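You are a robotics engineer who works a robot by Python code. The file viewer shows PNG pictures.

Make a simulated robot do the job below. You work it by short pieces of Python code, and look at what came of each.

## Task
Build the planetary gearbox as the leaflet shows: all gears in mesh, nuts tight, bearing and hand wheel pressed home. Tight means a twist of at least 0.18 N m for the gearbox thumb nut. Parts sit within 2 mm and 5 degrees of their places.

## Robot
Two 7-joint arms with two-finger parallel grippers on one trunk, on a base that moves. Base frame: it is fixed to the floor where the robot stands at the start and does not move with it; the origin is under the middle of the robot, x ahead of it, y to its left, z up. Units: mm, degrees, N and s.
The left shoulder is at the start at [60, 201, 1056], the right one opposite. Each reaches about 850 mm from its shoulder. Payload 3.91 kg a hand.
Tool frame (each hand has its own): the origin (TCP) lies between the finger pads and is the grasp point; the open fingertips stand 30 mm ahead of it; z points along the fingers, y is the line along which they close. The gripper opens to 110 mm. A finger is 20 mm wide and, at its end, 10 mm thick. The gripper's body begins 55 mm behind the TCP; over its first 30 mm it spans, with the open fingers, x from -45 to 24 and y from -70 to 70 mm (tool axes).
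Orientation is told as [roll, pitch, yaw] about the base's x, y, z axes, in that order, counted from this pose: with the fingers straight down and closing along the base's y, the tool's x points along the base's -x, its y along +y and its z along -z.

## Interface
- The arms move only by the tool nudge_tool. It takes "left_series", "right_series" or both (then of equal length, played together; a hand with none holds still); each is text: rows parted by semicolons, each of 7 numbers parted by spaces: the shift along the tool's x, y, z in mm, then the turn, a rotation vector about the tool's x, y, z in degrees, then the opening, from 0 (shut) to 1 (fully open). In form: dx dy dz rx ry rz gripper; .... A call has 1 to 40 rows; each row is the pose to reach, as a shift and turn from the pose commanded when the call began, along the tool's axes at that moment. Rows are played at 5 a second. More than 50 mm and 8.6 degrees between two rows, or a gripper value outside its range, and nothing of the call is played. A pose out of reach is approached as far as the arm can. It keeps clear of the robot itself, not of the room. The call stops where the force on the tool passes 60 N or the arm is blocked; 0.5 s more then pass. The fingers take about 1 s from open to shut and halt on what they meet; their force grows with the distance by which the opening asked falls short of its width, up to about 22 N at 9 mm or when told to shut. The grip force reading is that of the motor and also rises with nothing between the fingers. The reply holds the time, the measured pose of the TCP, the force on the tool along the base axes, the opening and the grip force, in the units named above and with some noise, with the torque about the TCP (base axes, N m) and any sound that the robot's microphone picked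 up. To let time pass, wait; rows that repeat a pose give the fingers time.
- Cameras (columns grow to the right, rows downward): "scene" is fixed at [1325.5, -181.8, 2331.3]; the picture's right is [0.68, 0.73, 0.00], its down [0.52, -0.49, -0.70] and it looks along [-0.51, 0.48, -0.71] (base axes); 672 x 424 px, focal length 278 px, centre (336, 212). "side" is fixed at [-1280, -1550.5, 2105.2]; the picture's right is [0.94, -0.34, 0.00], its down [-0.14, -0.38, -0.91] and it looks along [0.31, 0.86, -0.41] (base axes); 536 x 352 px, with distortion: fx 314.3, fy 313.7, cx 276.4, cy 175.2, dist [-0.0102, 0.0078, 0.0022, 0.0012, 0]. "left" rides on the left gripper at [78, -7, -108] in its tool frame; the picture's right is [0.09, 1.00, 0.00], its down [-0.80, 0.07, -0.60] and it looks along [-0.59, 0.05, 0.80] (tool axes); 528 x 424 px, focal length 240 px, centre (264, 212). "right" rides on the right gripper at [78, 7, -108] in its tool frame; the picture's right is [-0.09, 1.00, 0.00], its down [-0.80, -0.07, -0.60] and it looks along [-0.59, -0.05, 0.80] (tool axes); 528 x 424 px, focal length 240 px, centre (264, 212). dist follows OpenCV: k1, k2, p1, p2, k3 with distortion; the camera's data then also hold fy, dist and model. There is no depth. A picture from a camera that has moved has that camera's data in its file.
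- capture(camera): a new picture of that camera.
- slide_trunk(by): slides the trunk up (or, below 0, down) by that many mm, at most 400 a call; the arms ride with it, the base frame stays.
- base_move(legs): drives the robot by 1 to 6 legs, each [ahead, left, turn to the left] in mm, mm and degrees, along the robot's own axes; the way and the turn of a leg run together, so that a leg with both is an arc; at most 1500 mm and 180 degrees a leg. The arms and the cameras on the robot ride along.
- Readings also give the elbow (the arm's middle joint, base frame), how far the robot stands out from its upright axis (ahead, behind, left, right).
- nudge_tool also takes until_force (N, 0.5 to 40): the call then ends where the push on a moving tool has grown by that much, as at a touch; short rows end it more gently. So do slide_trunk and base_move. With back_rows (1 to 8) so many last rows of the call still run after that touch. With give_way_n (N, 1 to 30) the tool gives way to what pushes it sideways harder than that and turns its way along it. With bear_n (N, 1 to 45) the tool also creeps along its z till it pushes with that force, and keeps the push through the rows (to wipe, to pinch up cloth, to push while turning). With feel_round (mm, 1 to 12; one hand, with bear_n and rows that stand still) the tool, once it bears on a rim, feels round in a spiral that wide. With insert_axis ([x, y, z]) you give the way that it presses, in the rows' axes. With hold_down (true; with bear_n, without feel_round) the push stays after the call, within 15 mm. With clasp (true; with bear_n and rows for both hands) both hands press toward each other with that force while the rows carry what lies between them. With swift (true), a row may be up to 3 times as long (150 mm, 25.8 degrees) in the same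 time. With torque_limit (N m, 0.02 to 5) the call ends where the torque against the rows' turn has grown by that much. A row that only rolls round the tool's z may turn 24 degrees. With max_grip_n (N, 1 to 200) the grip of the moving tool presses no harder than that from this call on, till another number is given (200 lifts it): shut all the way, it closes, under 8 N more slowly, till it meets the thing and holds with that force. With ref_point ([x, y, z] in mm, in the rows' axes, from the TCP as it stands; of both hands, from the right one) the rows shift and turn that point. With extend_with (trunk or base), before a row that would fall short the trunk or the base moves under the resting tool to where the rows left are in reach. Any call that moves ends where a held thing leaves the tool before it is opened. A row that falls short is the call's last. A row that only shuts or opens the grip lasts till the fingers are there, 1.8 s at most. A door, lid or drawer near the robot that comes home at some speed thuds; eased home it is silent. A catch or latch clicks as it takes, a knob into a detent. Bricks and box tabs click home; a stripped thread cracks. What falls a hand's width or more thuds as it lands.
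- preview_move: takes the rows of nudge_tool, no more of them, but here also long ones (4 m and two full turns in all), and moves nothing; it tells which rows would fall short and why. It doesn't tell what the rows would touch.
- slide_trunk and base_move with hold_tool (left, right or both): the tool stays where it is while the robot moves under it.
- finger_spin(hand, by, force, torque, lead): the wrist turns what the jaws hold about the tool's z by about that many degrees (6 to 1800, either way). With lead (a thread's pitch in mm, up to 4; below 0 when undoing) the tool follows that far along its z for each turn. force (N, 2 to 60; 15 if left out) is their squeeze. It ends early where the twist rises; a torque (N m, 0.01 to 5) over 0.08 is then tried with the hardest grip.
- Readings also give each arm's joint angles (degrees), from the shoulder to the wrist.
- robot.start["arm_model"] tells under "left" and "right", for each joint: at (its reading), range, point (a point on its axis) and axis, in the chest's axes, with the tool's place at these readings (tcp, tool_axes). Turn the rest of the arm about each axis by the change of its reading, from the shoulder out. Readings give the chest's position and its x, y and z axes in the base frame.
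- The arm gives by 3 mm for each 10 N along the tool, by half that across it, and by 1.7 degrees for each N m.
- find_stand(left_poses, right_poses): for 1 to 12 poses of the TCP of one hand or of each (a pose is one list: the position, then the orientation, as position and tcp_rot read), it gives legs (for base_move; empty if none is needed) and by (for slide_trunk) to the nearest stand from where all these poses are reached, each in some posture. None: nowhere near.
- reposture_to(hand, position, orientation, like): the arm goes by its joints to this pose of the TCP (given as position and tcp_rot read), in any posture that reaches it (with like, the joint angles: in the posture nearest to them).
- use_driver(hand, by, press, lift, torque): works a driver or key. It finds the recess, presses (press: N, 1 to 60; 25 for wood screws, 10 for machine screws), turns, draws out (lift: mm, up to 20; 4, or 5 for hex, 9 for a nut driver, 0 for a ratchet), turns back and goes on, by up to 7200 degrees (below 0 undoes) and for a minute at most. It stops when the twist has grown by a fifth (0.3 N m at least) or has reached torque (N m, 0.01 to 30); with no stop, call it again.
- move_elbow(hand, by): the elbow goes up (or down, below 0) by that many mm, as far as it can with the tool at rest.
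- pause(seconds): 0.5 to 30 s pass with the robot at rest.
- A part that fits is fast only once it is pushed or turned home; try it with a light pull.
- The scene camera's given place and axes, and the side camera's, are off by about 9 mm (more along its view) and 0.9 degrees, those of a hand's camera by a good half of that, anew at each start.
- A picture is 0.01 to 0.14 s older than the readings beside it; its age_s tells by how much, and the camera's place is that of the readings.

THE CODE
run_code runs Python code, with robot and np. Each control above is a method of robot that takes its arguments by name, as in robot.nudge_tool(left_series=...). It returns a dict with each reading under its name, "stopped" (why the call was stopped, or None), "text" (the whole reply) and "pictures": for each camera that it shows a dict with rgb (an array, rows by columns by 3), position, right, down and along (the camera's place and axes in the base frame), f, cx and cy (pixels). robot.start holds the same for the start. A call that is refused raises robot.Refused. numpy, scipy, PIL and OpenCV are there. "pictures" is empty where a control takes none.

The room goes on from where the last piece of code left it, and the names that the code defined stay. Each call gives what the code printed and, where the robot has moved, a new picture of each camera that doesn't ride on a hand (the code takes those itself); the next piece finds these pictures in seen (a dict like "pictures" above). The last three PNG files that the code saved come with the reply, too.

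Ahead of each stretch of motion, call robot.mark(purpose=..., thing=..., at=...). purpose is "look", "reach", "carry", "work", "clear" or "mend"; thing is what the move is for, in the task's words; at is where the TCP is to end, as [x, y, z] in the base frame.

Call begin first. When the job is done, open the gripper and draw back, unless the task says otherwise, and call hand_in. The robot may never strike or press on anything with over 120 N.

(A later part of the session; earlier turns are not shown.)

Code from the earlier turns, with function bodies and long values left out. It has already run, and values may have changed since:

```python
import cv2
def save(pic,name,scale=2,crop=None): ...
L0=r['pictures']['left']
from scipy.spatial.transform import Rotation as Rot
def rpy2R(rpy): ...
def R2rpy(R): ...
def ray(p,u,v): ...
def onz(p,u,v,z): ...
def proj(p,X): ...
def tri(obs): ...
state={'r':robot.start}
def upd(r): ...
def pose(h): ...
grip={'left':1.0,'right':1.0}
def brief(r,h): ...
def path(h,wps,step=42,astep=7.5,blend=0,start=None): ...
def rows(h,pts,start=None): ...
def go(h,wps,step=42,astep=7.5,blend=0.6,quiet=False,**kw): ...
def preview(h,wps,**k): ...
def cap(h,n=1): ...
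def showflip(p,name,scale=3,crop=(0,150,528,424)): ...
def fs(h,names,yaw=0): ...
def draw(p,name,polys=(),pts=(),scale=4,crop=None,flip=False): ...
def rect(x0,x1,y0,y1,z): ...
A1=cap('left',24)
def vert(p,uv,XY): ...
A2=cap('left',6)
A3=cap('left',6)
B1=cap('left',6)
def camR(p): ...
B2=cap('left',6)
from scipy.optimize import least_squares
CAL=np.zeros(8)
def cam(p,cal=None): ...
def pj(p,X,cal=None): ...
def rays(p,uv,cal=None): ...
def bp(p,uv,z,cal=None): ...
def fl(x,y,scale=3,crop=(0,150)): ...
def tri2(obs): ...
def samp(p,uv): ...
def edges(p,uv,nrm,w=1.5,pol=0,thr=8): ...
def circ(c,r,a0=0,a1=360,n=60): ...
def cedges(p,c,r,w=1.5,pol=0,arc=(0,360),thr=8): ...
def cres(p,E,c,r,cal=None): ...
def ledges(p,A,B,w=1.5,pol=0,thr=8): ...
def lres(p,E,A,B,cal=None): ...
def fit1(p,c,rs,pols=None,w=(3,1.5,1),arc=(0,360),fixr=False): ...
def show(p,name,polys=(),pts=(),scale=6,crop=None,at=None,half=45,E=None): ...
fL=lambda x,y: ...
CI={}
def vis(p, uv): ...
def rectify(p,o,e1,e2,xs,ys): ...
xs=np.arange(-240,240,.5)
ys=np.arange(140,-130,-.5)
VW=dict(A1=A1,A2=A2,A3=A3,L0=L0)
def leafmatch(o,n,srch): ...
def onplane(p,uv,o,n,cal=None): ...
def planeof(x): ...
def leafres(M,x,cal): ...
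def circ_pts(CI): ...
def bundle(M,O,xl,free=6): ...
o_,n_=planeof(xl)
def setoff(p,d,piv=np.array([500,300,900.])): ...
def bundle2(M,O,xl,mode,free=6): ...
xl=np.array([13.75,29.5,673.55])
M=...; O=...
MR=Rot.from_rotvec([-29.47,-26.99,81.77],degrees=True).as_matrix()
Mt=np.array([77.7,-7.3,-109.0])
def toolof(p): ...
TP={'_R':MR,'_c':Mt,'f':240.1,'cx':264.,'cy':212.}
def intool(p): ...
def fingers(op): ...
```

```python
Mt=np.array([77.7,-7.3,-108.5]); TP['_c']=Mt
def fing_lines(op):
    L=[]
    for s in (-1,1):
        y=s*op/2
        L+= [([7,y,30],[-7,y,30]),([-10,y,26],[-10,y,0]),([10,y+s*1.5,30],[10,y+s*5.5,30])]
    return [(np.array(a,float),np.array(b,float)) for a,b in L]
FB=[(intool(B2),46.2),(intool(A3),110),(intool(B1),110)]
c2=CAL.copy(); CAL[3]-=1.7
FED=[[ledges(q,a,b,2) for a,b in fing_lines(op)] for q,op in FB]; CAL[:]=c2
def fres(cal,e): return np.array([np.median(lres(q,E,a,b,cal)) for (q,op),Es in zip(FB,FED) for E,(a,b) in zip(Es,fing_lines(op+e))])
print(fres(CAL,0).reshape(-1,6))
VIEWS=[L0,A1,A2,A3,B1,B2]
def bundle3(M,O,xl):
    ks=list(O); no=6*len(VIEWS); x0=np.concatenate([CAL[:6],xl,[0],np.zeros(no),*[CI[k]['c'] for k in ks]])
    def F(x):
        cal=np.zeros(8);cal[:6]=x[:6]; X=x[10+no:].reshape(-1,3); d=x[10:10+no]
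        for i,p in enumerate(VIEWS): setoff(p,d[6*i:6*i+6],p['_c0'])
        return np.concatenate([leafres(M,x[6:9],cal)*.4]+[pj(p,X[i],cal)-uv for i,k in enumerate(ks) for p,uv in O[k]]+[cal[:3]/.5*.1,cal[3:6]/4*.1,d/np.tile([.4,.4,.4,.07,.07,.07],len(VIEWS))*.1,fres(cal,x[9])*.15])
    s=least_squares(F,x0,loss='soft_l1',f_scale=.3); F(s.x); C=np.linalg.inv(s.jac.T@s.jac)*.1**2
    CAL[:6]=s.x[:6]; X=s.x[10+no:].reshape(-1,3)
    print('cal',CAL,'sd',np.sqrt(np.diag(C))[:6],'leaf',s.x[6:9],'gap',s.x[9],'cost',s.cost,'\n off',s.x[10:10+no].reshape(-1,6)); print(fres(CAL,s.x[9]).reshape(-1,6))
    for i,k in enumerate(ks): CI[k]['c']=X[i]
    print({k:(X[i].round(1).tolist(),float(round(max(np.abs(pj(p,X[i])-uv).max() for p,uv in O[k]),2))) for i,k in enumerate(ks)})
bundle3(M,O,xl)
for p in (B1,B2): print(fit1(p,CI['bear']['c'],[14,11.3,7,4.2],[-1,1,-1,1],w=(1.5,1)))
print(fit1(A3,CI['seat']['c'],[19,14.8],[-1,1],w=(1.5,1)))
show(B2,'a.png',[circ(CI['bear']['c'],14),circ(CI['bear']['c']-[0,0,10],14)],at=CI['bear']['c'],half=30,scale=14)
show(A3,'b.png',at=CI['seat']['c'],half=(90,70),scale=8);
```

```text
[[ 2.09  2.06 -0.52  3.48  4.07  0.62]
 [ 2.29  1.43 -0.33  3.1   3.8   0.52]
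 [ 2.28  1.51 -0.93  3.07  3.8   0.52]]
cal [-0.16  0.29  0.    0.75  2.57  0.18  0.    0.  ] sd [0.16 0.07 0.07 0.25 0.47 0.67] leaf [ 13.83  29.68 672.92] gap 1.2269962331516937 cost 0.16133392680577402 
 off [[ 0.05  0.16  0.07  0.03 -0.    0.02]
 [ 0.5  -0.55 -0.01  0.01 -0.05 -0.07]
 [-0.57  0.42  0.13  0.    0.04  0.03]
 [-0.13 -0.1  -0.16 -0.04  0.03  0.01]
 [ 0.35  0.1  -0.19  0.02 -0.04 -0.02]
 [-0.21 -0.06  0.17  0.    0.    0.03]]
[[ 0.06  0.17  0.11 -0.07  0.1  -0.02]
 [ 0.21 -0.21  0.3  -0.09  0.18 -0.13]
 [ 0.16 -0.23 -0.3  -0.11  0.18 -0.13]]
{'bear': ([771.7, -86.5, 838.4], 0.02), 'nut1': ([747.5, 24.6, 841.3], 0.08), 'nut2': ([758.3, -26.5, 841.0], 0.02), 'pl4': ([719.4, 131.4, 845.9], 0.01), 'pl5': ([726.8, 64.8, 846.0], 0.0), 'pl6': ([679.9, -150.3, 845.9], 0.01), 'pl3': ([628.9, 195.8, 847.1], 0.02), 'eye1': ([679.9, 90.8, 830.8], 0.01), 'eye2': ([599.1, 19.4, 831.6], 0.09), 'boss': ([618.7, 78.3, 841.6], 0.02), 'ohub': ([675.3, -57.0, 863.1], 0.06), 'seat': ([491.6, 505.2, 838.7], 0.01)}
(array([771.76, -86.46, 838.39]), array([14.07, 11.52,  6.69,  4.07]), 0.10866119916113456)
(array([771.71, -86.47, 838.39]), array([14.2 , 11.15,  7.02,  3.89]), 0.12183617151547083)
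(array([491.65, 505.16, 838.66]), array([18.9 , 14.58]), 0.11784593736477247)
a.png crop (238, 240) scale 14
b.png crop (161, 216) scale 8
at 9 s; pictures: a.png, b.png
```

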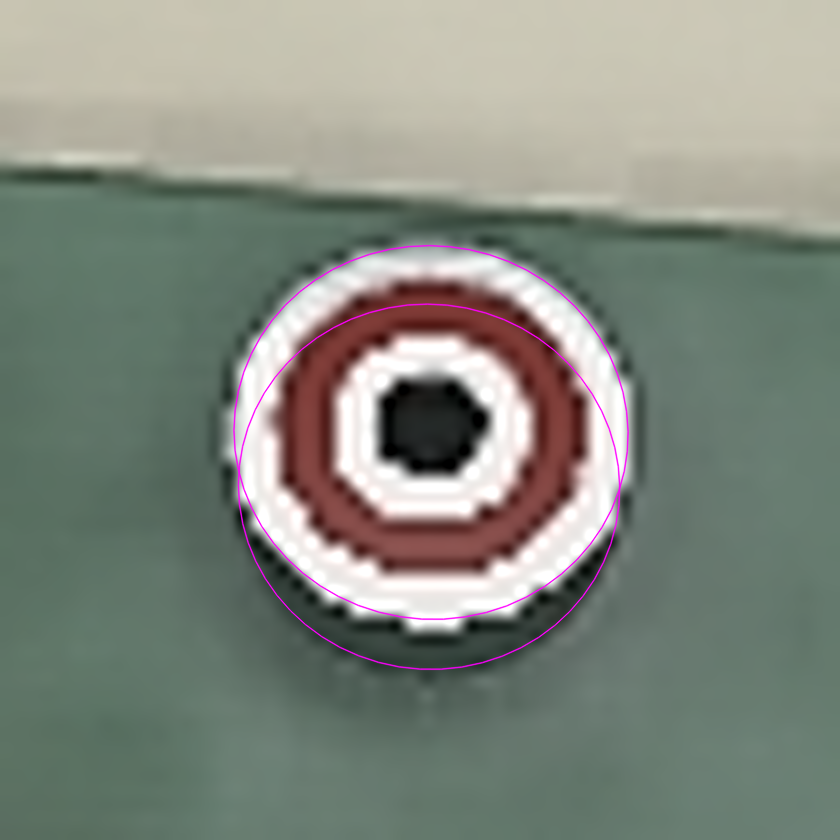

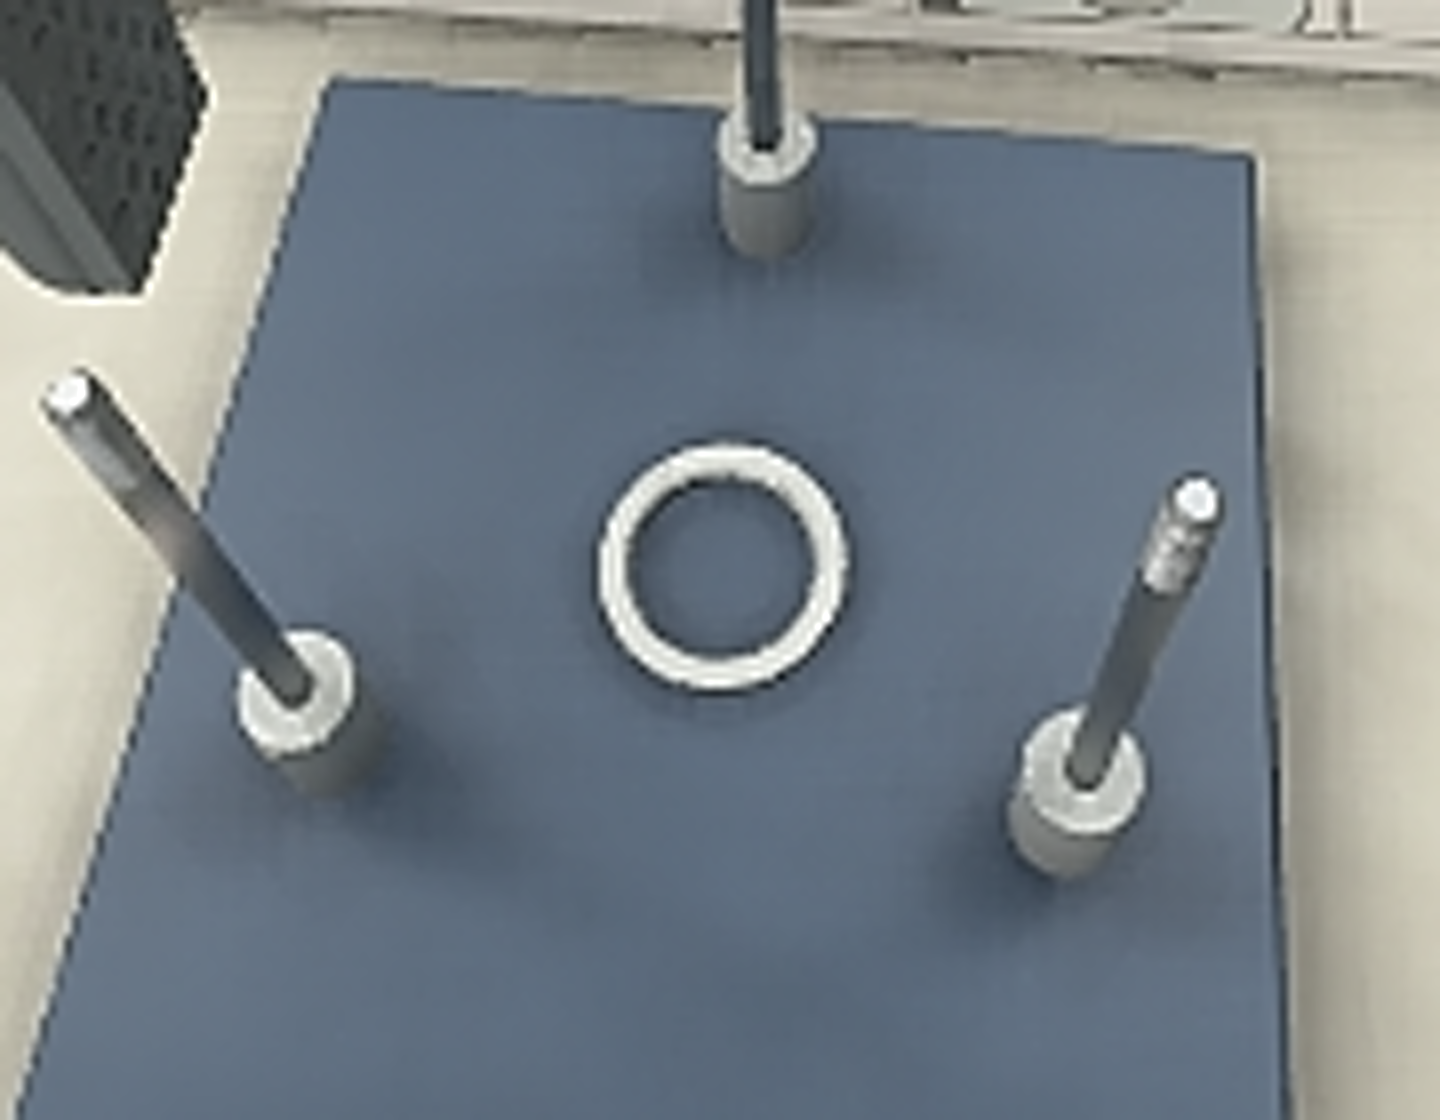

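```python
f8=lambda x,y: fl(x,y,8,(161,216))
def linefit(obs,z,w=(2,1.2)):
    """horizontal polygon edges: obs=list of (pic,[corner uv...], edge idx list) ; returns corners,z"""
    pass
# plate: square with centre, yaw, half size, z
def platepts(x):
    a=np.radians(x[2]); u=np.array([np.cos(a),np.sin(a),0]);v=np.array([-np.sin(a),np.cos(a),0]); c=np.array([x[0],x[1],x[4]])
    return [c+x[3]*(i*u+j*v) for i,j in ((1,1),(1,-1),(-1,-1),(-1,1))]
x=np.array([491.6,505.2,13.7,83,835.])
print([tri2([(A3,a),(L0,b)]) for a,b in ((fl(607,228),np.array([785,346])/2),(fl(953,256),np.array([606,365])/2),(fl(968,683),np.array([598,175])/2),(fl(488,623),np.array([823,143])/2))])
use=[(A3,0,.05,.4),(A3,0,.6,.95),(A3,3,.05,.3),(A3,3,.7,.95),(L0,0,.6,.95),(L0,3,.05,.4),(L0,3,.7,.95),(A2,0,.05,.4),(A2,0,.6,.95),(A2,3,.75,.97),(A2,1,.03,.25),(A3,1,.05,.95)]
for w in (3,2,1.2):
    C=platepts(x); Es=[ledges(p,C[i]+(C[(i+1)%4]-C[i])*a,C[i]+(C[(i+1)%4]-C[i])*b,w) for p,i,a,b in use]
    def F(x):
        C=platepts(x); return np.concatenate([lres(p,E,C[i],C[(i+1)%4]) for E,(p,i,a,b) in zip(Es,use)]+[x[:2]-CI['seat']['c'][:2]])
    s=least_squares(F,x,loss='soft_l1',f_scale=.2); x=s.x
print('plate',x,np.median(abs(s.fun)))
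col=[tri2([(A3,f8(766,147)),(A2,fl(647,673))]),tri2([(A3,f8(297,692)),(L0,np.array([783,232])/2)]),tri2([(A3,f8(1083,770)),(L0,np.array([643,246])/2)])]
tips=[tri2([(A2,fl(645,424)),(A1,fl(481,657))]),tri2([(A3,f8(69,394)),(L0,np.array([856,278])/2),(A2,fl(200,705))]),tri2([(A3,f8(1196,497)),(L0,np.array([674,299])/2),(A2,fl(798,795))])]
for c,t in zip(col,tips): 
    d=c-CI['seat']['c']; print(c,t,np.hypot(*d[:2]),np.degrees(np.arctan2(d[1],d[0])))
print(tri2([(B1,fl(316,469)),(A3,fl(1360,170))]),tri2([(B1,fl(316,469)),(L0,fL(10,248))]))
```

```text
[array([549.06, 599.09, 847.04]), array([589.35, 440.79, 837.86]), array([427.31, 404.35, 831.83]), array([391.34, 574.05, 821.21])]
plate [491.89 505.09  12.49  84.96 833.65] 0.10636654916036246
[549.88 517.28 864.38] [554.25 519.81 956.8 ] 59.48046858537593 11.75017776556706
[451.26 554.03 851.24] [449.66 550.19 959.48] 63.390246318088046 129.57595939515298
[472.85 445.83 854.42] [473.49 445.77 957.68] 62.2449963386375 -107.57655285927703
[717.05 245.31 828.  ] [718.86 247.13 826.09]
at 9 s; pictures: none, as the robot has not moved
```

```python
LOG=[]
def look(n=4):
    p=cap('left',n); cam(p); p['_R0']=p['_R'].copy(); p['_c0']=p['_c'].copy(); state['pic']=p
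    q=robot.capture(camera='right')['pictures']['right']; s=state['r']
    t,R=toolof(p); LOG.append((s['time_s'],s['left_position'],s['left_tcp_rot'],t,R2rpy(R),s['right_position'],s['right_tcp_rot'],q['position'],Rot.from_matrix(camR(q)).as_rotvec(degrees=True)))
    print('  cam-tool',t,R2rpy(R),'| right',s['right_position'],q['position'])
    return p
def pose(h):
    r=state['r']; t,R=np.array(r[h+'_position'],float),rpy2R(r[h+'_tcp_rot']); p=state.get('pic')
    if h=='left' and p is not None and p['state'] is r:
        t2,R2=toolof(p); t=(t+t2)/2; R=Rot.from_matrix([R,R2]).mean().as_matrix()
    return t,R
B2b=look(1); state['pic']=B2
def Y(yaw): return rpy2R([0,0,yaw])
def tcp_for(X,yaw,off):  # TCP position so that tool-frame point off lies at X
    return np.array(X,float)-Y(yaw)@np.array(off,float)
YA=12.5
g=tcp_for(CI['bear']['c'],YA,[4,0,24.5]); print(g)
r=go('left',[(g+[0,0,45],Y(YA),0.38),(g+[0,0,14],None,None)],step=30)
B3=look(); show(B3,'a.png',[circ(CI['bear']['c'],14)],scale=3)
print(fit1(B3,CI['bear']['c'],[14,11.3,7,4.],[-1,1,-1,1],w=(2.5,1.5,1)))
```

```text
cam-tool [751.78 -89.44 954.73] [-0.15  0.04 13.2 ] | right [195.8, -637.0, 1122.4] [ 131.8 -591.5 1231.1]
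[775.63 -85.61 862.89]
left t 9.9 stop: None pos [776.3, -86.4, 876.8] rot [0.2, -0.2, 12.2] F [0.1, -0.4, -0.4] T [-0.02, 0.01, -0.02] open 41.9 gf 0.1 q [14.3, 61.9, -11.4, 40.3, -9.6, 71.7, 26.1]
   >> left joints allow a turn about the tool's z of: [210.0, -160.0]
  cam-tool [776.5  -87.5  876.39] [ 0.19 -0.12 12.09] | right [195.8, -636.9, 1122.5] [ 131.8 -591.4 1231.1]
a.png crop (0, 150) scale 3
(array([770.56, -87.3 , 838.39]), array([13.91, 11.35,  6.79,  4.2 ]), 0.13124293436338036)
at 10 s; pictures: scene, side, a.png
```

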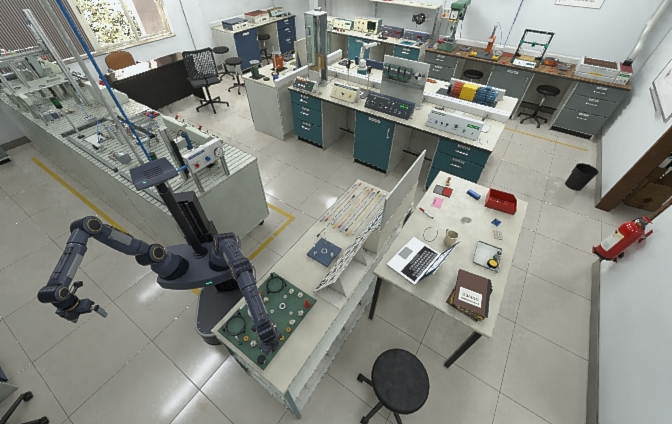

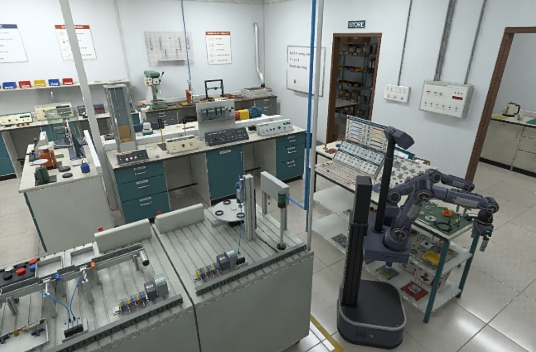

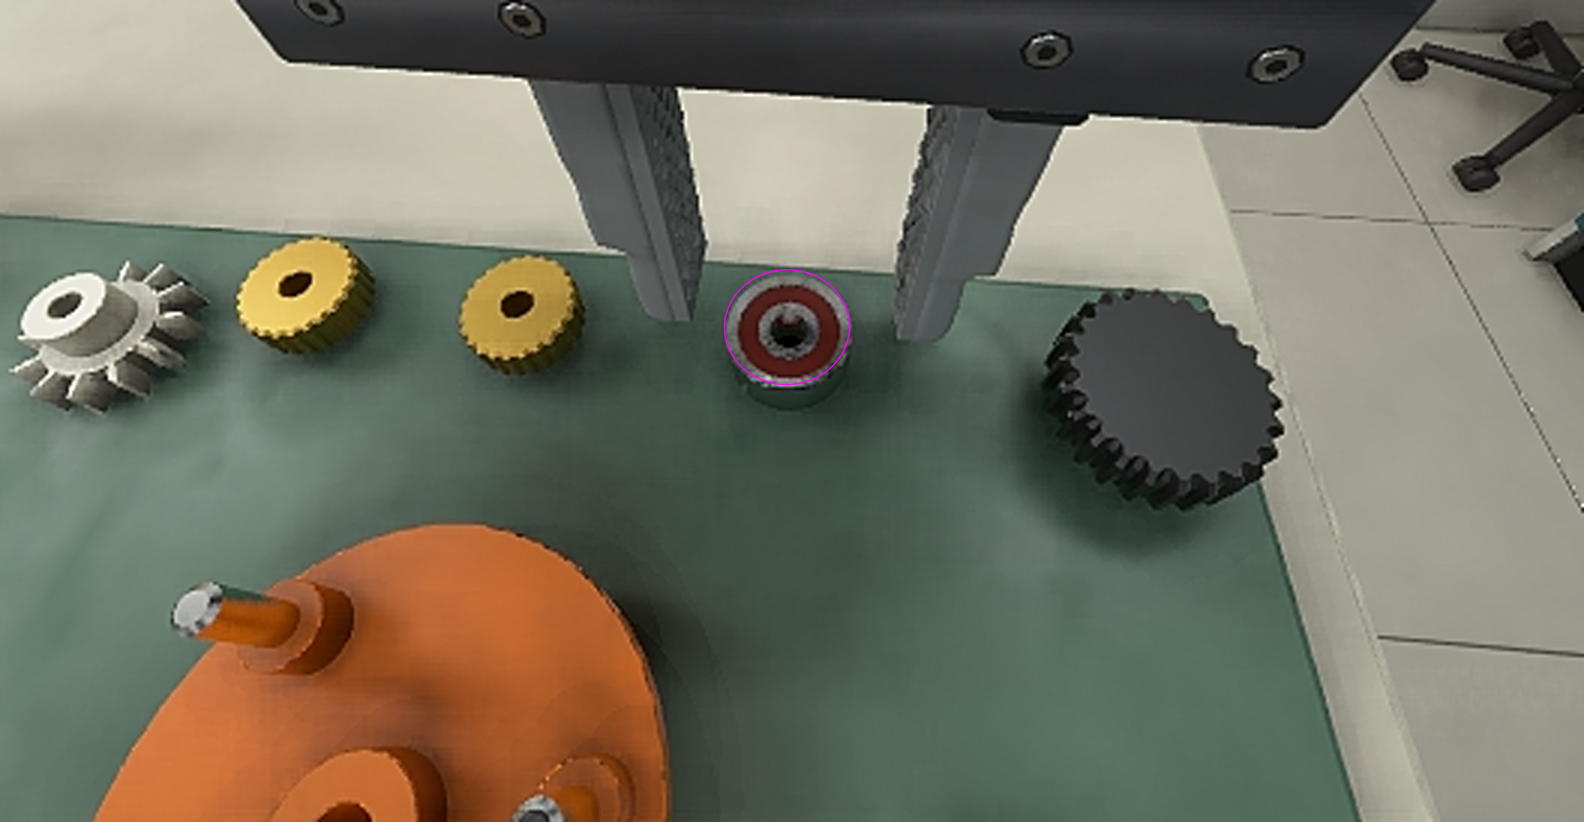

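```python
def addview(p,names,w=(3,1.5,1)):
    for k in names:
        f=CI[k]; c,r,e=fit1(p,f['c'],f['r'],f['pol'],w=w); print(' ',k,c-f['c'],r,round(e,2))
        O[k].append((p,pj(p,c)))
    if not any(p is q for q in VIEWS): VIEWS.append(p)
for k in CI: 
    p=O[k][0][0]; CI[k]['r']=fit1(p,CI[k]['c'],CI[k]['r'],CI[k]['pol'],w=(1.5,1))[1]
addview(B3,['bear','nut1','nut2','pl5'])
bundle3(M,O,xl)
def totool(p,X):
    R,c,f=cam(p); Rc,cc,_=cam(TP); return cc+Rc@(R.T@(np.asarray(X,float)-c))
print(totool(B3,CI['bear']['c']))
```

```text
bear [-1.17 -0.82  0.  ] [13.91 11.35  6.79] 0.14
  nut1 [-0.97 -1.01  0.  ] [3.43] 0.23
  nut2 [-1.1  -0.99  0.  ] [3.5] 0.14
  pl5 [-0.82 -0.92  0.  ] [3.18] 0.12
cal [-0.03  0.25 -0.01  0.88  2.93  0.17  0.    0.  ] sd [0.14 0.07 0.07 0.24 0.42 0.67] leaf [ 13.77  29.81 672.85] gap 1.232284228124879 cost 0.18652151372240383 
 off [[ 0.1   0.19  0.16  0.04 -0.02  0.02]
 [ 0.54 -0.55 -0.07 -0.   -0.04 -0.06]
 [-0.58  0.43  0.12  0.01  0.04  0.03]
 [-0.15 -0.11 -0.18 -0.02  0.04 -0.  ]
 [ 0.24 -0.01 -0.2  -0.   -0.02 -0.04]
 [-0.5  -0.28  0.11  0.    0.04  0.01]
 [ 0.32  0.32  0.07 -0.   -0.04  0.04]]
[[ 0.06  0.18  0.1  -0.08  0.11 -0.01]
 [ 0.16 -0.19  0.3  -0.11  0.17 -0.11]
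 [ 0.12 -0.2  -0.3  -0.11  0.17 -0.11]]
{'bear': ([771.2, -86.9, 838.0], 0.02), 'nut1': ([747.0, 24.3, 841.0], 0.08), 'nut2': ([757.8, -26.9, 840.6], 0.06), 'pl4': ([719.0, 131.2, 845.5], 0.0), 'pl5': ([726.3, 64.6, 845.8], 0.04), 'pl6': ([679.2, -150.7, 845.8], 0.03), 'pl3': ([628.4, 195.6, 847.1], 0.05), 'eye1': ([679.4, 90.5, 830.6], 0.02), 'eye2': ([598.5, 19.2, 831.7], 0.09), 'boss': ([618.1, 78.1, 841.7], 0.02), 'ohub': ([674.7, -57.3, 863.1], 0.06), 'seat': ([491.3, 505.0, 838.6], 0.01)}
[ 5.63  1.35 38.48]
at 10 s; pictures: none, as the robot has not moved
```

```python
def rel(h,L,quiet=False,**kw):
    """L rows: (dx,dy,dz,rz,g) or full 7"""
    S=[]
    for w in L:
        w=list(w)
        if len(w)==5: w=w[:3]+[0,0]+w[3:]
        S.append(' '.join('%.2f'%x for x in w[:6])+' %.4f'%w[6])
    r=upd(robot.nudge_tool(**{h+'_series':'; '.join(S)},**kw)); grip[h]=L[-1][-1]
    if not quiet: brief(r,h)
    return r
r=rel('left',[(1.3,1.3,8,0,.36),(1.5,1.3,14,0,.33),(1.5,1.3,14,0,.33),(1.5,1.3,14,0,0)])
B4=look(); q=intool(B4)
print(fit1(q,[4,0,24.5],[14,11.3,7],[-1,1,-1],w=(2.5,1.5,1)))
show(q,'a.png',[circ([4,0,24.5],14)],at=[0,0,25],half=(60,45),scale=10);
```

```text
left t 11.2 stop: None pos [774.1, -84.7, 862.1] rot [0.3, 0.0, 12.3] F [0.5, 0.2, 0.0] T [0.0, 0.0, -0.02] open 26.7 gf 22.0 q [14.7, 62.3, -11.5, 41.9, -9.6, 69.6, 26.2]
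   >> left joints allow a turn about the tool's z of: [210.0, -160.0]
  cam-tool [773.08 -85.22 862.9 ] [ 0.4   0.04 12.2 ] | right [195.8, -637.0, 1122.4] [ 131.9 -591.5 1231.1]
(array([ 3.33,  0.09, 24.5 ]), array([14.03, 11.38,  6.78]), 0.13587791590039633)
a.png crop (205, 197) scale 10
at 11 s; pictures: scene, side, a.png
```

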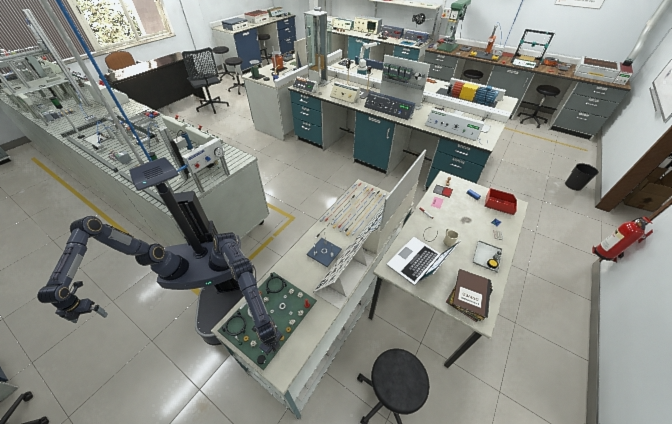

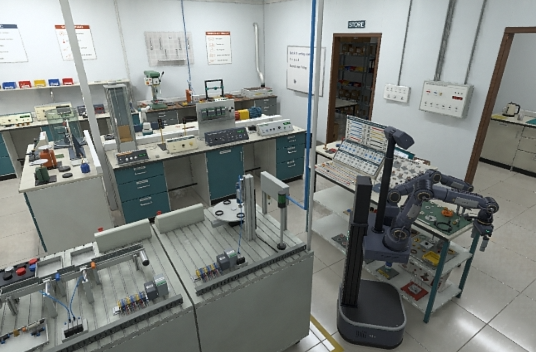

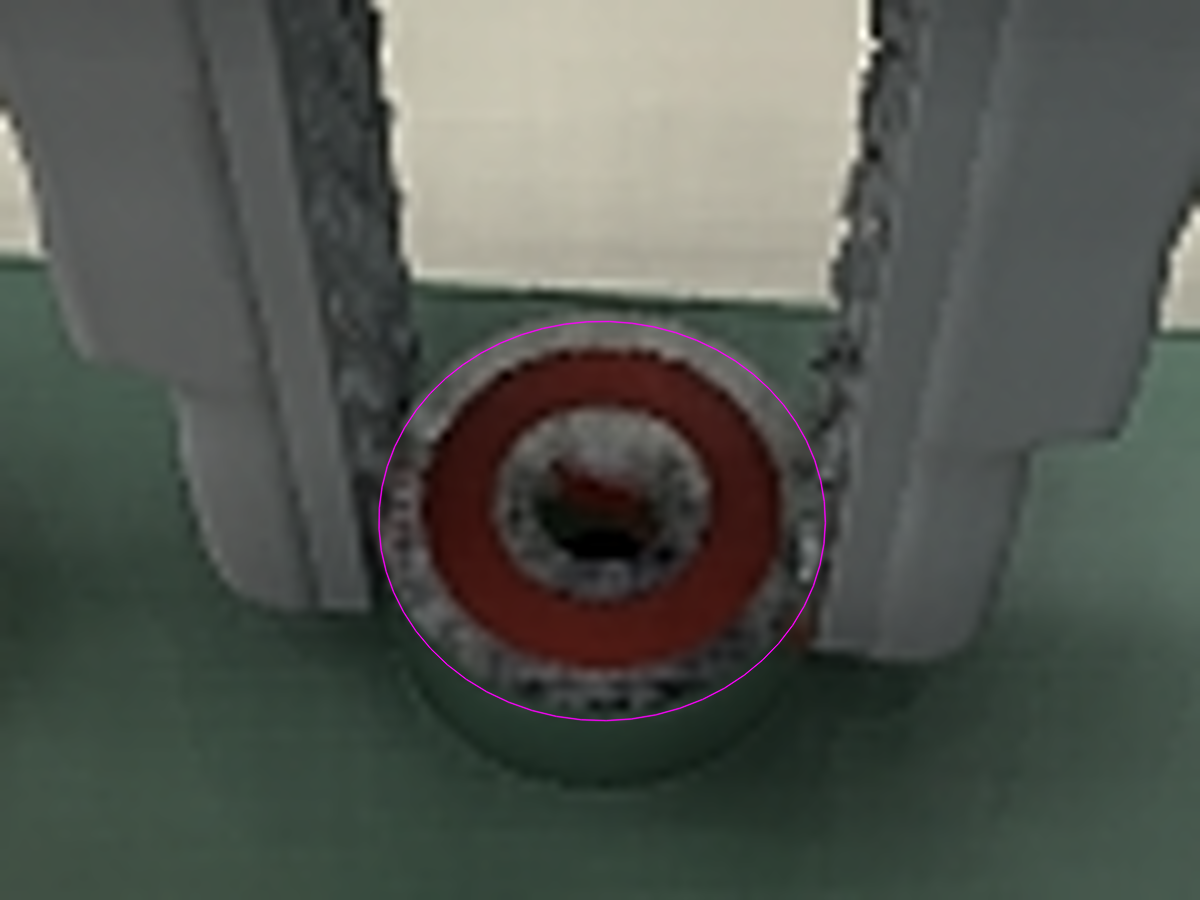

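```python
SEAT=CI['seat']['c'].copy()
g=tcp_for(SEAT,YA,[3.3,0.1,0]); print(g)
robot.mark(purpose='carry',thing='bearing',at=[g[0],g[1],868])
p0,_=pose('left')
r=go('left',[([p0[0]-8,p0[1]+12,940],Y(YA),0),([600,260,1010],None,0),([g[0],g[1]-15,1010],None,0),([g[0],g[1],985],None,0),([g[0],g[1],925],None,0)],blend=.7)
C1=look(); show(C1,'a.png',[circ(SEAT,19),circ(SEAT,14.2)],scale=3)
print(fit1(C1,SEAT,[19,14.5],[-1,1],w=(3,1.5,1)))
print(fit1(intool(C1),[3.3,0,24.5],[11.3,6.8],[1,-1],w=(2.5,1.5,1)))
```

```text
[494.54 505.62 838.56]
left t 16.6 stop: None pos [492.7, 505.9, 923.8] rot [-0.1, 0.2, 12.7] F [-0.1, -0.8, 0.0] T [-0.01, 0.02, -0.03] open 26.6 gf 22.5 q [77.9, 38.2, -18.9, 53.0, 12.6, 70.4, -49.8]
   >> left joints allow a turn about the tool's z of: [130.0, -240.0]
  cam-tool [492.43 506.01 924.57] [-0.14  0.23 12.67] | right [194.1, -635.1, 1121.7] [ 133.  -589.8 1231.8]
a.png crop (0, 150) scale 3
(array([490.44, 504.3 , 838.56]), array([18.83, 14.83]), 0.1569727760897326)
(array([ 3.37,  0.12, 24.5 ]), array([11.46,  6.73]), 0.21350772748208263)
at 17 s; pictures: scene, side, a.png
```

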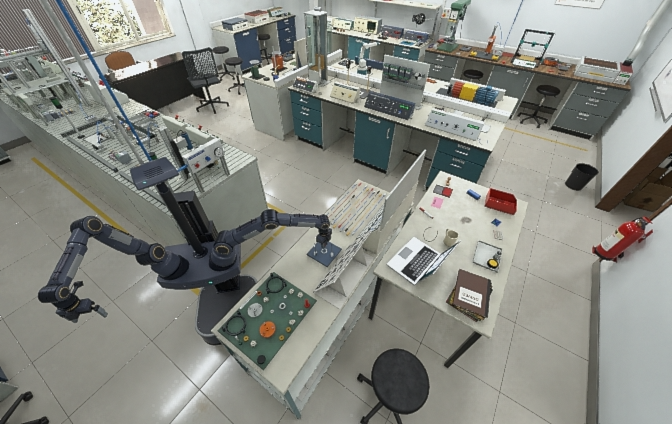

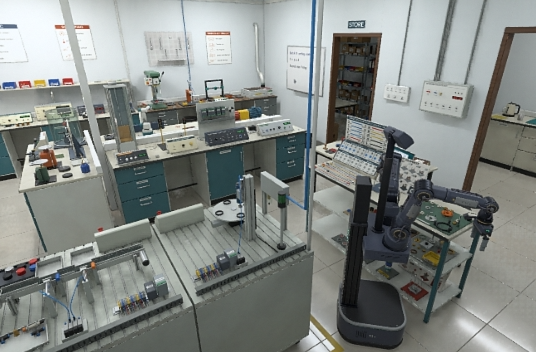

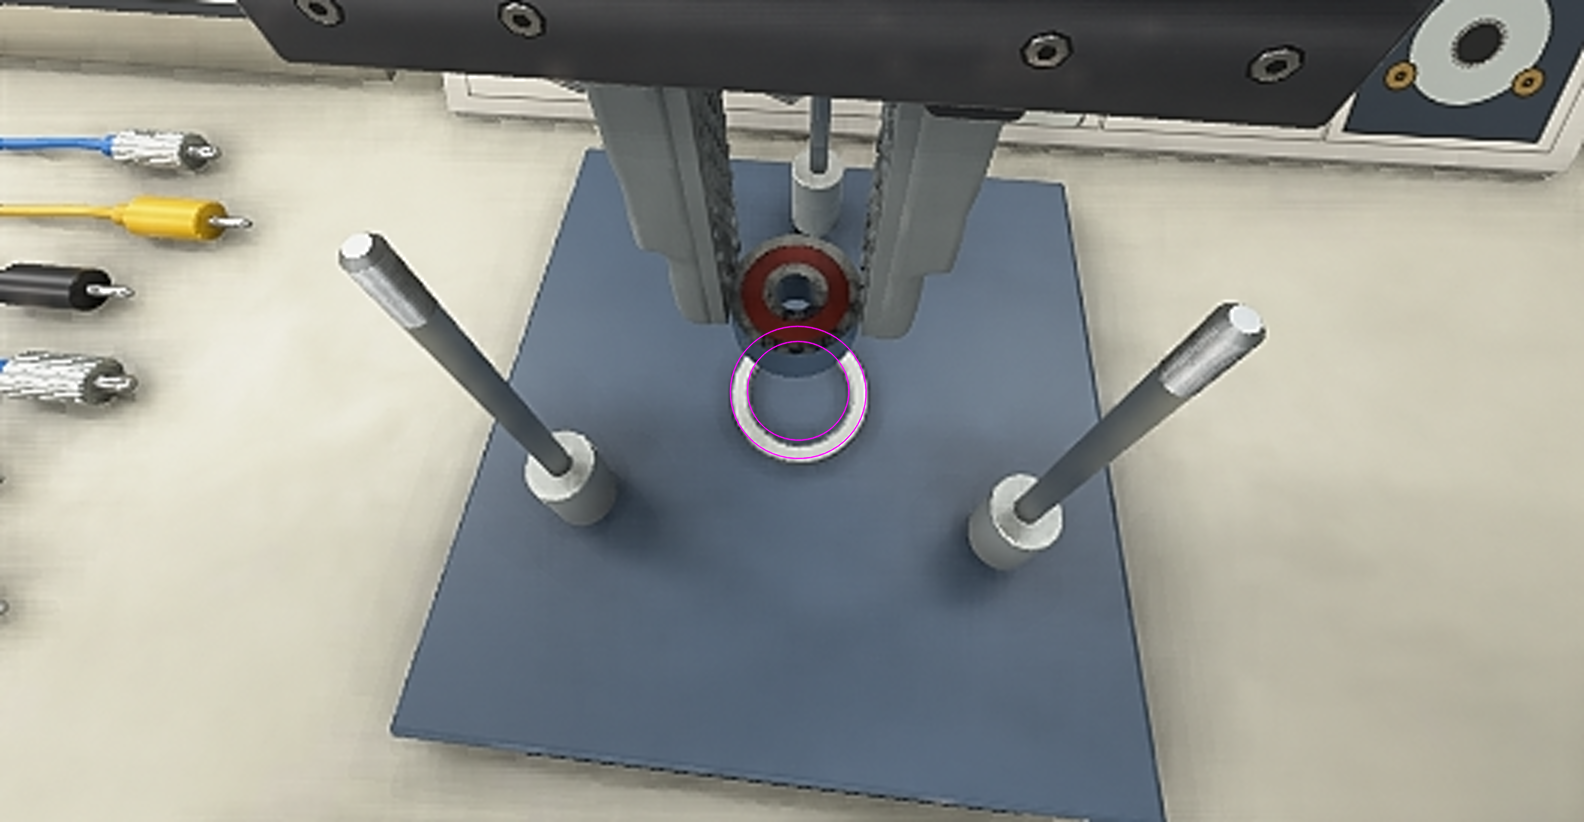

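```python
def gmask(p,extra=()):
    op=p['state']['left_opening']; m=np.ones((424*2,528*2),np.uint8)
    for s in (-1,1):
        P=[[x,s*(op/2+dy),z] for x in (-11,11.5) for dy,z in ((-1,31.5),(11,31.5),(18,10),(25,-30),(-1,-30))]
        cv2.fillConvexPoly(m,cv2.convexHull((pj(TP,P)*2).astype(np.int32)),0)
    P=[[x,y,z] for x in (25,-45) for y in (-64,64) for z in (-53,-80)]
    cv2.fillConvexPoly(m,cv2.convexHull((pj(TP,P)*2).astype(np.int32)),0)
    for P in extra: cv2.fillConvexPoly(m,cv2.convexHull((np.asarray(P)*2).astype(np.int32)),0)
    return cv2.erode(m,np.ones((7,7),np.uint8))
def cylhull(p,c,r,z0,z1): return pj(p,np.vstack([circ([c[0],c[1],z0],r,n=24),circ([c[0],c[1],z1],r,n=24)]))
def msk(m,E):
    if len(E)==0: return E
    i=np.clip((E*2).astype(int),0,[1055,847]); return E[m[i[:,1],i[:,0]]>0]
PMn=['x','y','yaw','half','zp','R','ztip','rtip','zcol','rcol','rstud','zseat','rseat']
PM=np.array([491.3,505,12.5,85,833.7,62,958,2,857,8,3,838.6,19])
def studs(m=None):
    m=PM if m is None else m
    return [np.array([m[0]+m[5]*np.cos(a),m[1]+m[5]*np.sin(a)]) for a in np.radians(m[2]+np.array([0,120,240]))]
def sil(p,xy,r,z0,z1,s,cal=None):
    c=cam(p,cal)[1]; d=xy-c[:2]; D=np.linalg.norm(d); d/=D; n=np.array([-d[1],d[0]]); k=r/D
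    q=xy+r*(s*n*np.sqrt(1-k*k)-d*k); return np.array([*q,z0]),np.array([*q,z1])
def pgeom(p,key,m,cal=None):
    t=key[0]
    if t=='edge':
        C=platepts(m[:5]); i=key[1]; a,b=C[i],C[(i+1)%4]; return 'l',a+(b-a)*.03,a+(b-a)*.97
    if t=='stud': return ('l',*sil(p,studs(m)[key[1]],m[10],key[3],950,key[2],cal))
    if t=='tip': return 'c',np.array([*studs(m)[key[1]],m[6]]),m[7]
    if t=='col': return 'c',np.array([*studs(m)[key[1]],m[8]]),m[9]
    if t=='seat': return 'c',np.array([m[0],m[1],m[11]]),m[12]
def pextract(p,keys,w,extra=()):
    m=gmask(p,extra); out=[]
    ms=gmask(p,list(extra)+[cylhull(p,s,3.3,857,958) for s in studs() if (pj(p,[*s,958])[1]>-100)])
    for k in keys:
        g=pgeom(p,k,PM)
        if g[0]=='l':
            R,c,f=cam(p)
            if min((g[1]-c)@R[:,2],(g[2]-c)@R[:,2])<25: continue
            E=ledges(p,g[1],g[2],w)
        else: E=cedges(p,g[1],g[2],w if k[0]!='tip' else min(w,1.2),pol=-1)
        E=msk(ms if k[0] in('edge','col','seat') else m,E)
        if len(E)>=6: out.append((k,E))
    return out
def pres(p,obs,m,cal=None):
    R=[]
    for k,E in obs:
        g=pgeom(p,k,m,cal); r=lres(p,E,g[1],g[2],cal) if g[0]=='l' else cres(p,E,g[1],g[2],cal)
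        R.append(r*min(1,np.sqrt(10/len(E))))
    return np.concatenate(R)
def keys_all(z0=865,col=True,seat=True):
    return [('edge',i) for i in (0,1,3)]+[('stud',i,s,z0) for i in range(3) for s in(-1,1)]+[('tip',i) for i in range(3)]+([('col',i) for i in range(3)] if col else [])+([('seat',)] if seat else [])
PS=np.array([.7,.7,.7,.1,.1,.1])
def platefit(views,ws=(2.5,1.5,1),fitcal=False):
    D=np.zeros((len(views),6))
    for w in ws:
        obs=[pextract(p,keys,w,ex) for p,keys,ex in views]; c0=CAL.copy()
        def F(x):
            m=x[:13]; d=x[19:].reshape(-1,6); cal=c0.copy(); cal[:6]+=x[13:19]; R=[(x[13:19]+c0[:6]-CALP)/(np.array([.14,.07,.07,.24,.42,.67]) if fitcal else 1e-3)*.15,(d/PS).ravel()*.15]
            for (p,_,_),ob,dd in zip(views,obs,d): setoff(p,dd,p['_c0']); R.append(pres(p,ob,m,cal))
            return np.concatenate(R)
        s=least_squares(F,np.concatenate([PM,np.zeros(6),D.ravel()]),loss='cauchy',f_scale=.3); F(s.x)
        PM[:]=s.x[:13]; D=s.x[19:].reshape(-1,6); CAL[:6]+=s.x[13:19]
    print(dict(zip(PMn,PM.round(2).tolist())),'\n',D,CAL,np.median(abs(s.fun))); return obs
CALP=CAL[:6].copy()
PV=[(L0,keys_all(),()),(A1,[('stud',0,1,900),('stud',0,-1,900)],()),(A2,keys_all(seat=False),()),(A3,keys_all(),()),(C1,keys_all(),[cylhull(TP,[3.3,0],14.5,24,35)])]
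obs=platefit(PV,fitcal=True)
show(C1,'a.png',E=np.vstack([E for k,E in obs[-1]]),scale=3)
for k,E in obs[-1]: print(k,len(E),np.median(pres(C1,[(k,E)],PM)).round(2),end='; ')
print('\nseat in tool',totool(C1,[*PM[:2],PM[11]]), [totool(C1,[*s,958]) for s in studs()])
```

```text
{'x': 490.84, 'y': 504.37, 'yaw': 12.48, 'half': 85.29, 'zp': 832.35, 'R': 62.03, 'ztip': 958.37, 'rtip': 1.81, 'zcol': 860.78, 'rcol': 7.89, 'rstud': 2.81, 'zseat': 838.07, 'rseat': 18.91} 
 [[ 0.62  0.2   0.05 -0.    0.03  0.08]
 [ 1.33 -0.51  0.    0.07  0.04 -0.05]
 [-1.2   0.18  0.05  0.01  0.05 -0.01]
 [-0.85 -0.12 -0.25 -0.1  -0.01  0.02]
 [ 0.1   0.2   0.14  0.03 -0.07 -0.05]] [0.05 0.21 0.01 0.89 2.91 0.18 0.   0.  ] 0.06466917796344071
a.png crop (0, 150) scale 3
('edge', 0) 8 0.1; ('edge', 1) 53 0.0; ('edge', 3) 47 -0.09; ('stud', 1, -1, 865) 40 -0.0; ('stud', 1, 1, 865) 41 -0.05; ('stud', 2, -1, 865) 39 -0.0; ('stud', 2, 1, 865) 38 0.0; ('tip', 1) 28 0.01; ('tip', 2) 32 -0.05; ('col', 0) 29 0.06; ('col', 1) 56 -0.04; ('col', 2) 58 0.0; ('seat',) 93 -0.0; 
seat in tool [ 1.95 -1.19 86.75] [array([-59.74,  -1.61, -33.36]), array([ 33.17,  52.34, -33.22]), array([ 33.43, -55.1 , -32.98])]
at 17 s; pictures: a.png
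```

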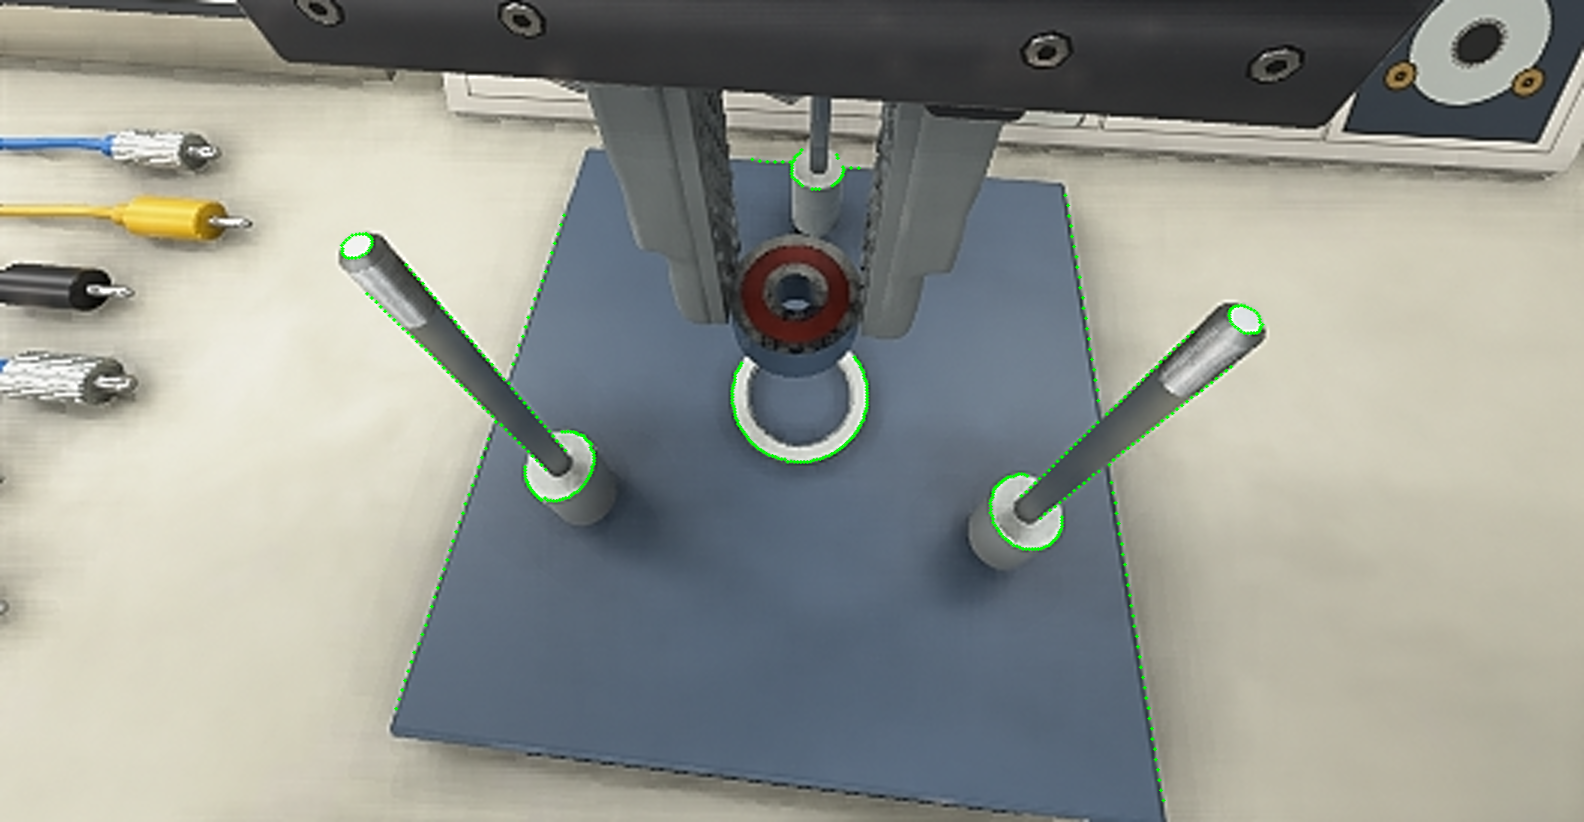

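```python
def locate(p,keys=None,extra=(),ws=(2.5,1.5,1),dbg=None):
    keys=keys or keys_all(); d=np.zeros(6)
    for w in ws:
        ob=pextract(p,keys,w,extra)
        def F(x): setoff(p,x,p['_c0']); return np.concatenate([x/PS*.15,pres(p,ob,PM)])
        s=least_squares(F,d,loss='cauchy',f_scale=.3); d=s.x; F(d)
    sd=np.sqrt(np.diag(np.linalg.inv(s.jac.T@s.jac)))*.15
    print('  locate',d,'sd',sd[:3],'med',np.median(abs(s.fun)).round(2),len(ob))
    if dbg: show(p,dbg,E=np.vstack([E for k,E in ob]),scale=3)
    return d
def toolw(p):
    R,c,f=cam(p); Rc,cc,_=cam(TP); Rt=R@Rc.T; return c-Rt@cc,Rt
def delta(p,Xw,Xt,yaw=None):
    """shift and turn (tool axes) that puts tool point Xt on world point Xw with upright tool"""
    t,R=toolw(p); Rn=Y(R2rpy(R)[2] if yaw is None else yaw); tn=np.array(Xw,float)-Rn@np.array(Xt,float)
    return np.concatenate([R.T@(tn-t),Rot.from_matrix(R.T@Rn).as_rotvec(degrees=True)])
d=delta(C1,[*PM[:2],PM[11]+4],[3.37,.12,34.5]); print(d)
def ramp(d,n,g,lead=1.0):
    d=np.array(d,float); out=[]
    for i in range(1,n+1):
        w=d*min(1,i/n/lead); w[2]=d[2]*i/n; out.append((*w,g))
    return out
r=rel('left',ramp(d,8,0,.3),until_force=5)
C2=look(); locate(C2,extra=[cylhull(TP,[3.3,0],14.5,24,35)],dbg='a.png')
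print(fit1(intool(C2),[3.3,0,24.5],[11.3,6.8],[1,-1],w=(2.5,1.5,1)))
print('seat in tool',totool(C2,[*PM[:2],PM[11]]),toolw(C2)[0])
```

```text
[-1.31 -1.4  48.24 -0.13 -0.16  0.  ]
left t 18.9 stop: None pos [495.5, 505.7, 876.4] rot [0.1, -0.3, 12.8] F [0.5, -0.6, 0.0] T [0.0, -0.02, -0.02] open 26.6 gf 22.0 q [78.0, 41.9, -18.2, 55.3, 13.4, 64.1, -50.1]
   >> left joints allow a turn about the tool's z of: [140.0, -240.0]
  cam-tool [494.46 504.92 874.07] [ 0.15 -0.04 12.56] | right [194.2, -635.0, 1121.8] [ 133.1 -589.7 1231.8]
  locate [ 0.04 -0.53  1.62 -0.05 -0.15  0.1 ] sd [0.03 0.06 0.04] med 0.05 9
a.png crop (0, 150) scale 3
(array([ 3.56,  0.  , 24.5 ]), array([11.38,  6.7 ]), 0.1488325993628034)
seat in tool [ 3.92  0.76 37.78] [494.74 504.42 875.85]
at 19 s; pictures: scene, side, a.png
```

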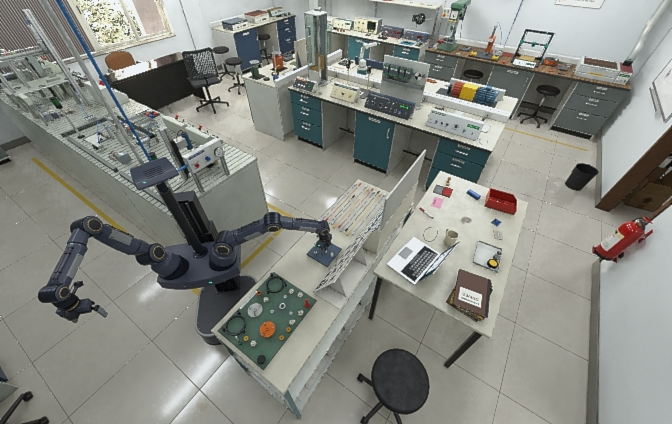

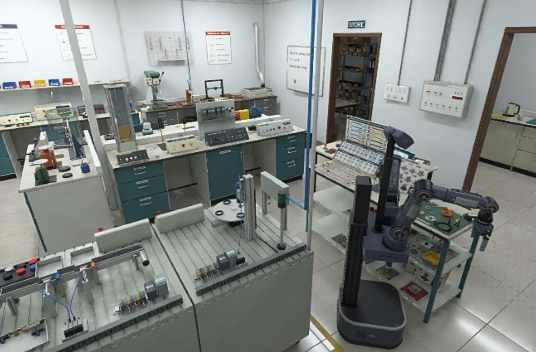

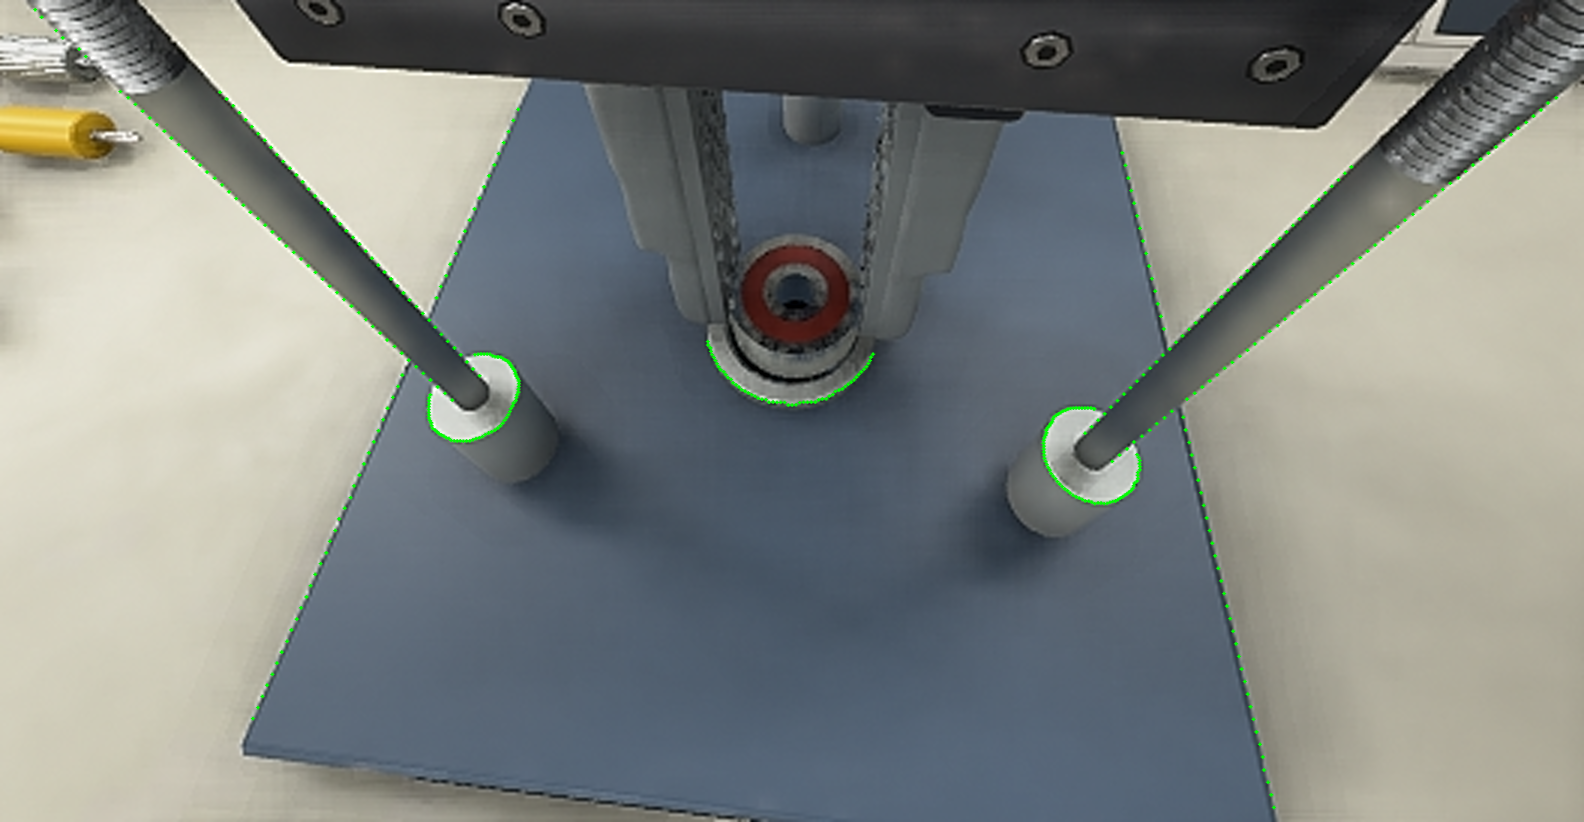

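```python
robot.mark(purpose='work',thing='bearing',at=[494.4,505,867.5])
r=rel('left',[(.4,.7,1,0,0)]+[(.4,.7,z,0,0) for z in np.arange(2,13,1.25)],until_force=10)
def heldbear(p):
    c=fit1(intool(p),[3.3,0,24.5],[11.3,6.8],[1,-1],w=(2.5,1.5,1)); print(c)
C3=look(); locate(C3,extra=[cylhull(TP,[3.3,0],14.5,24,35)]); heldbear(C3)
print('seat in tool',totool(C3,[*PM[:2],PM[11]]),toolw(C3)[0])
show(C3,'a.png',at=[*PM[:2],838],half=(60,45),scale=10);
```

```text
left t 21.4 stop: stopped in row 10 (left hand): the force on the tool changed by as much as was asked; the commanded pose now lies on the row's line, as far along as the tool got pos [496.2, 504.8, 869.0] rot [0.1, -0.3, 12.8] F [1.0, -0.7, 0.8] T [-0.02, -0.03, 0.01] open 26.6 gf 21.6 q [78.3, 42.5, -18.0, 55.2, 13.5, 63.6, -50.3]
   >> left joints allow a turn about the tool's z of: [140.0, -240.0]
   >> heard: snap
   >> stopped in row 10 (left hand): the force on the tool changed by as much as was asked; the commanded pose now lies on the row's line, as far along as the tool got
  cam-tool [494.13 504.64 869.67] [ 0.08 -0.12 12.58] | right [194.2, -635.2, 1121.7] [ 133.1 -589.9 1231.7]
  locate [ 0.26  0.5   0.38  0.03 -0.14  0.04] sd [0.03 0.06 0.04] med 0.05 9
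(array([ 3.52,  0.  , 24.5 ]), array([11.41,  6.69]), 0.16044014650027336)
seat in tool [ 4.03 -0.05 32.16] [494.63 505.23 870.24]
a.png crop (205, 208) scale 10
at 21 s; pictures: scene, side, a.png
```

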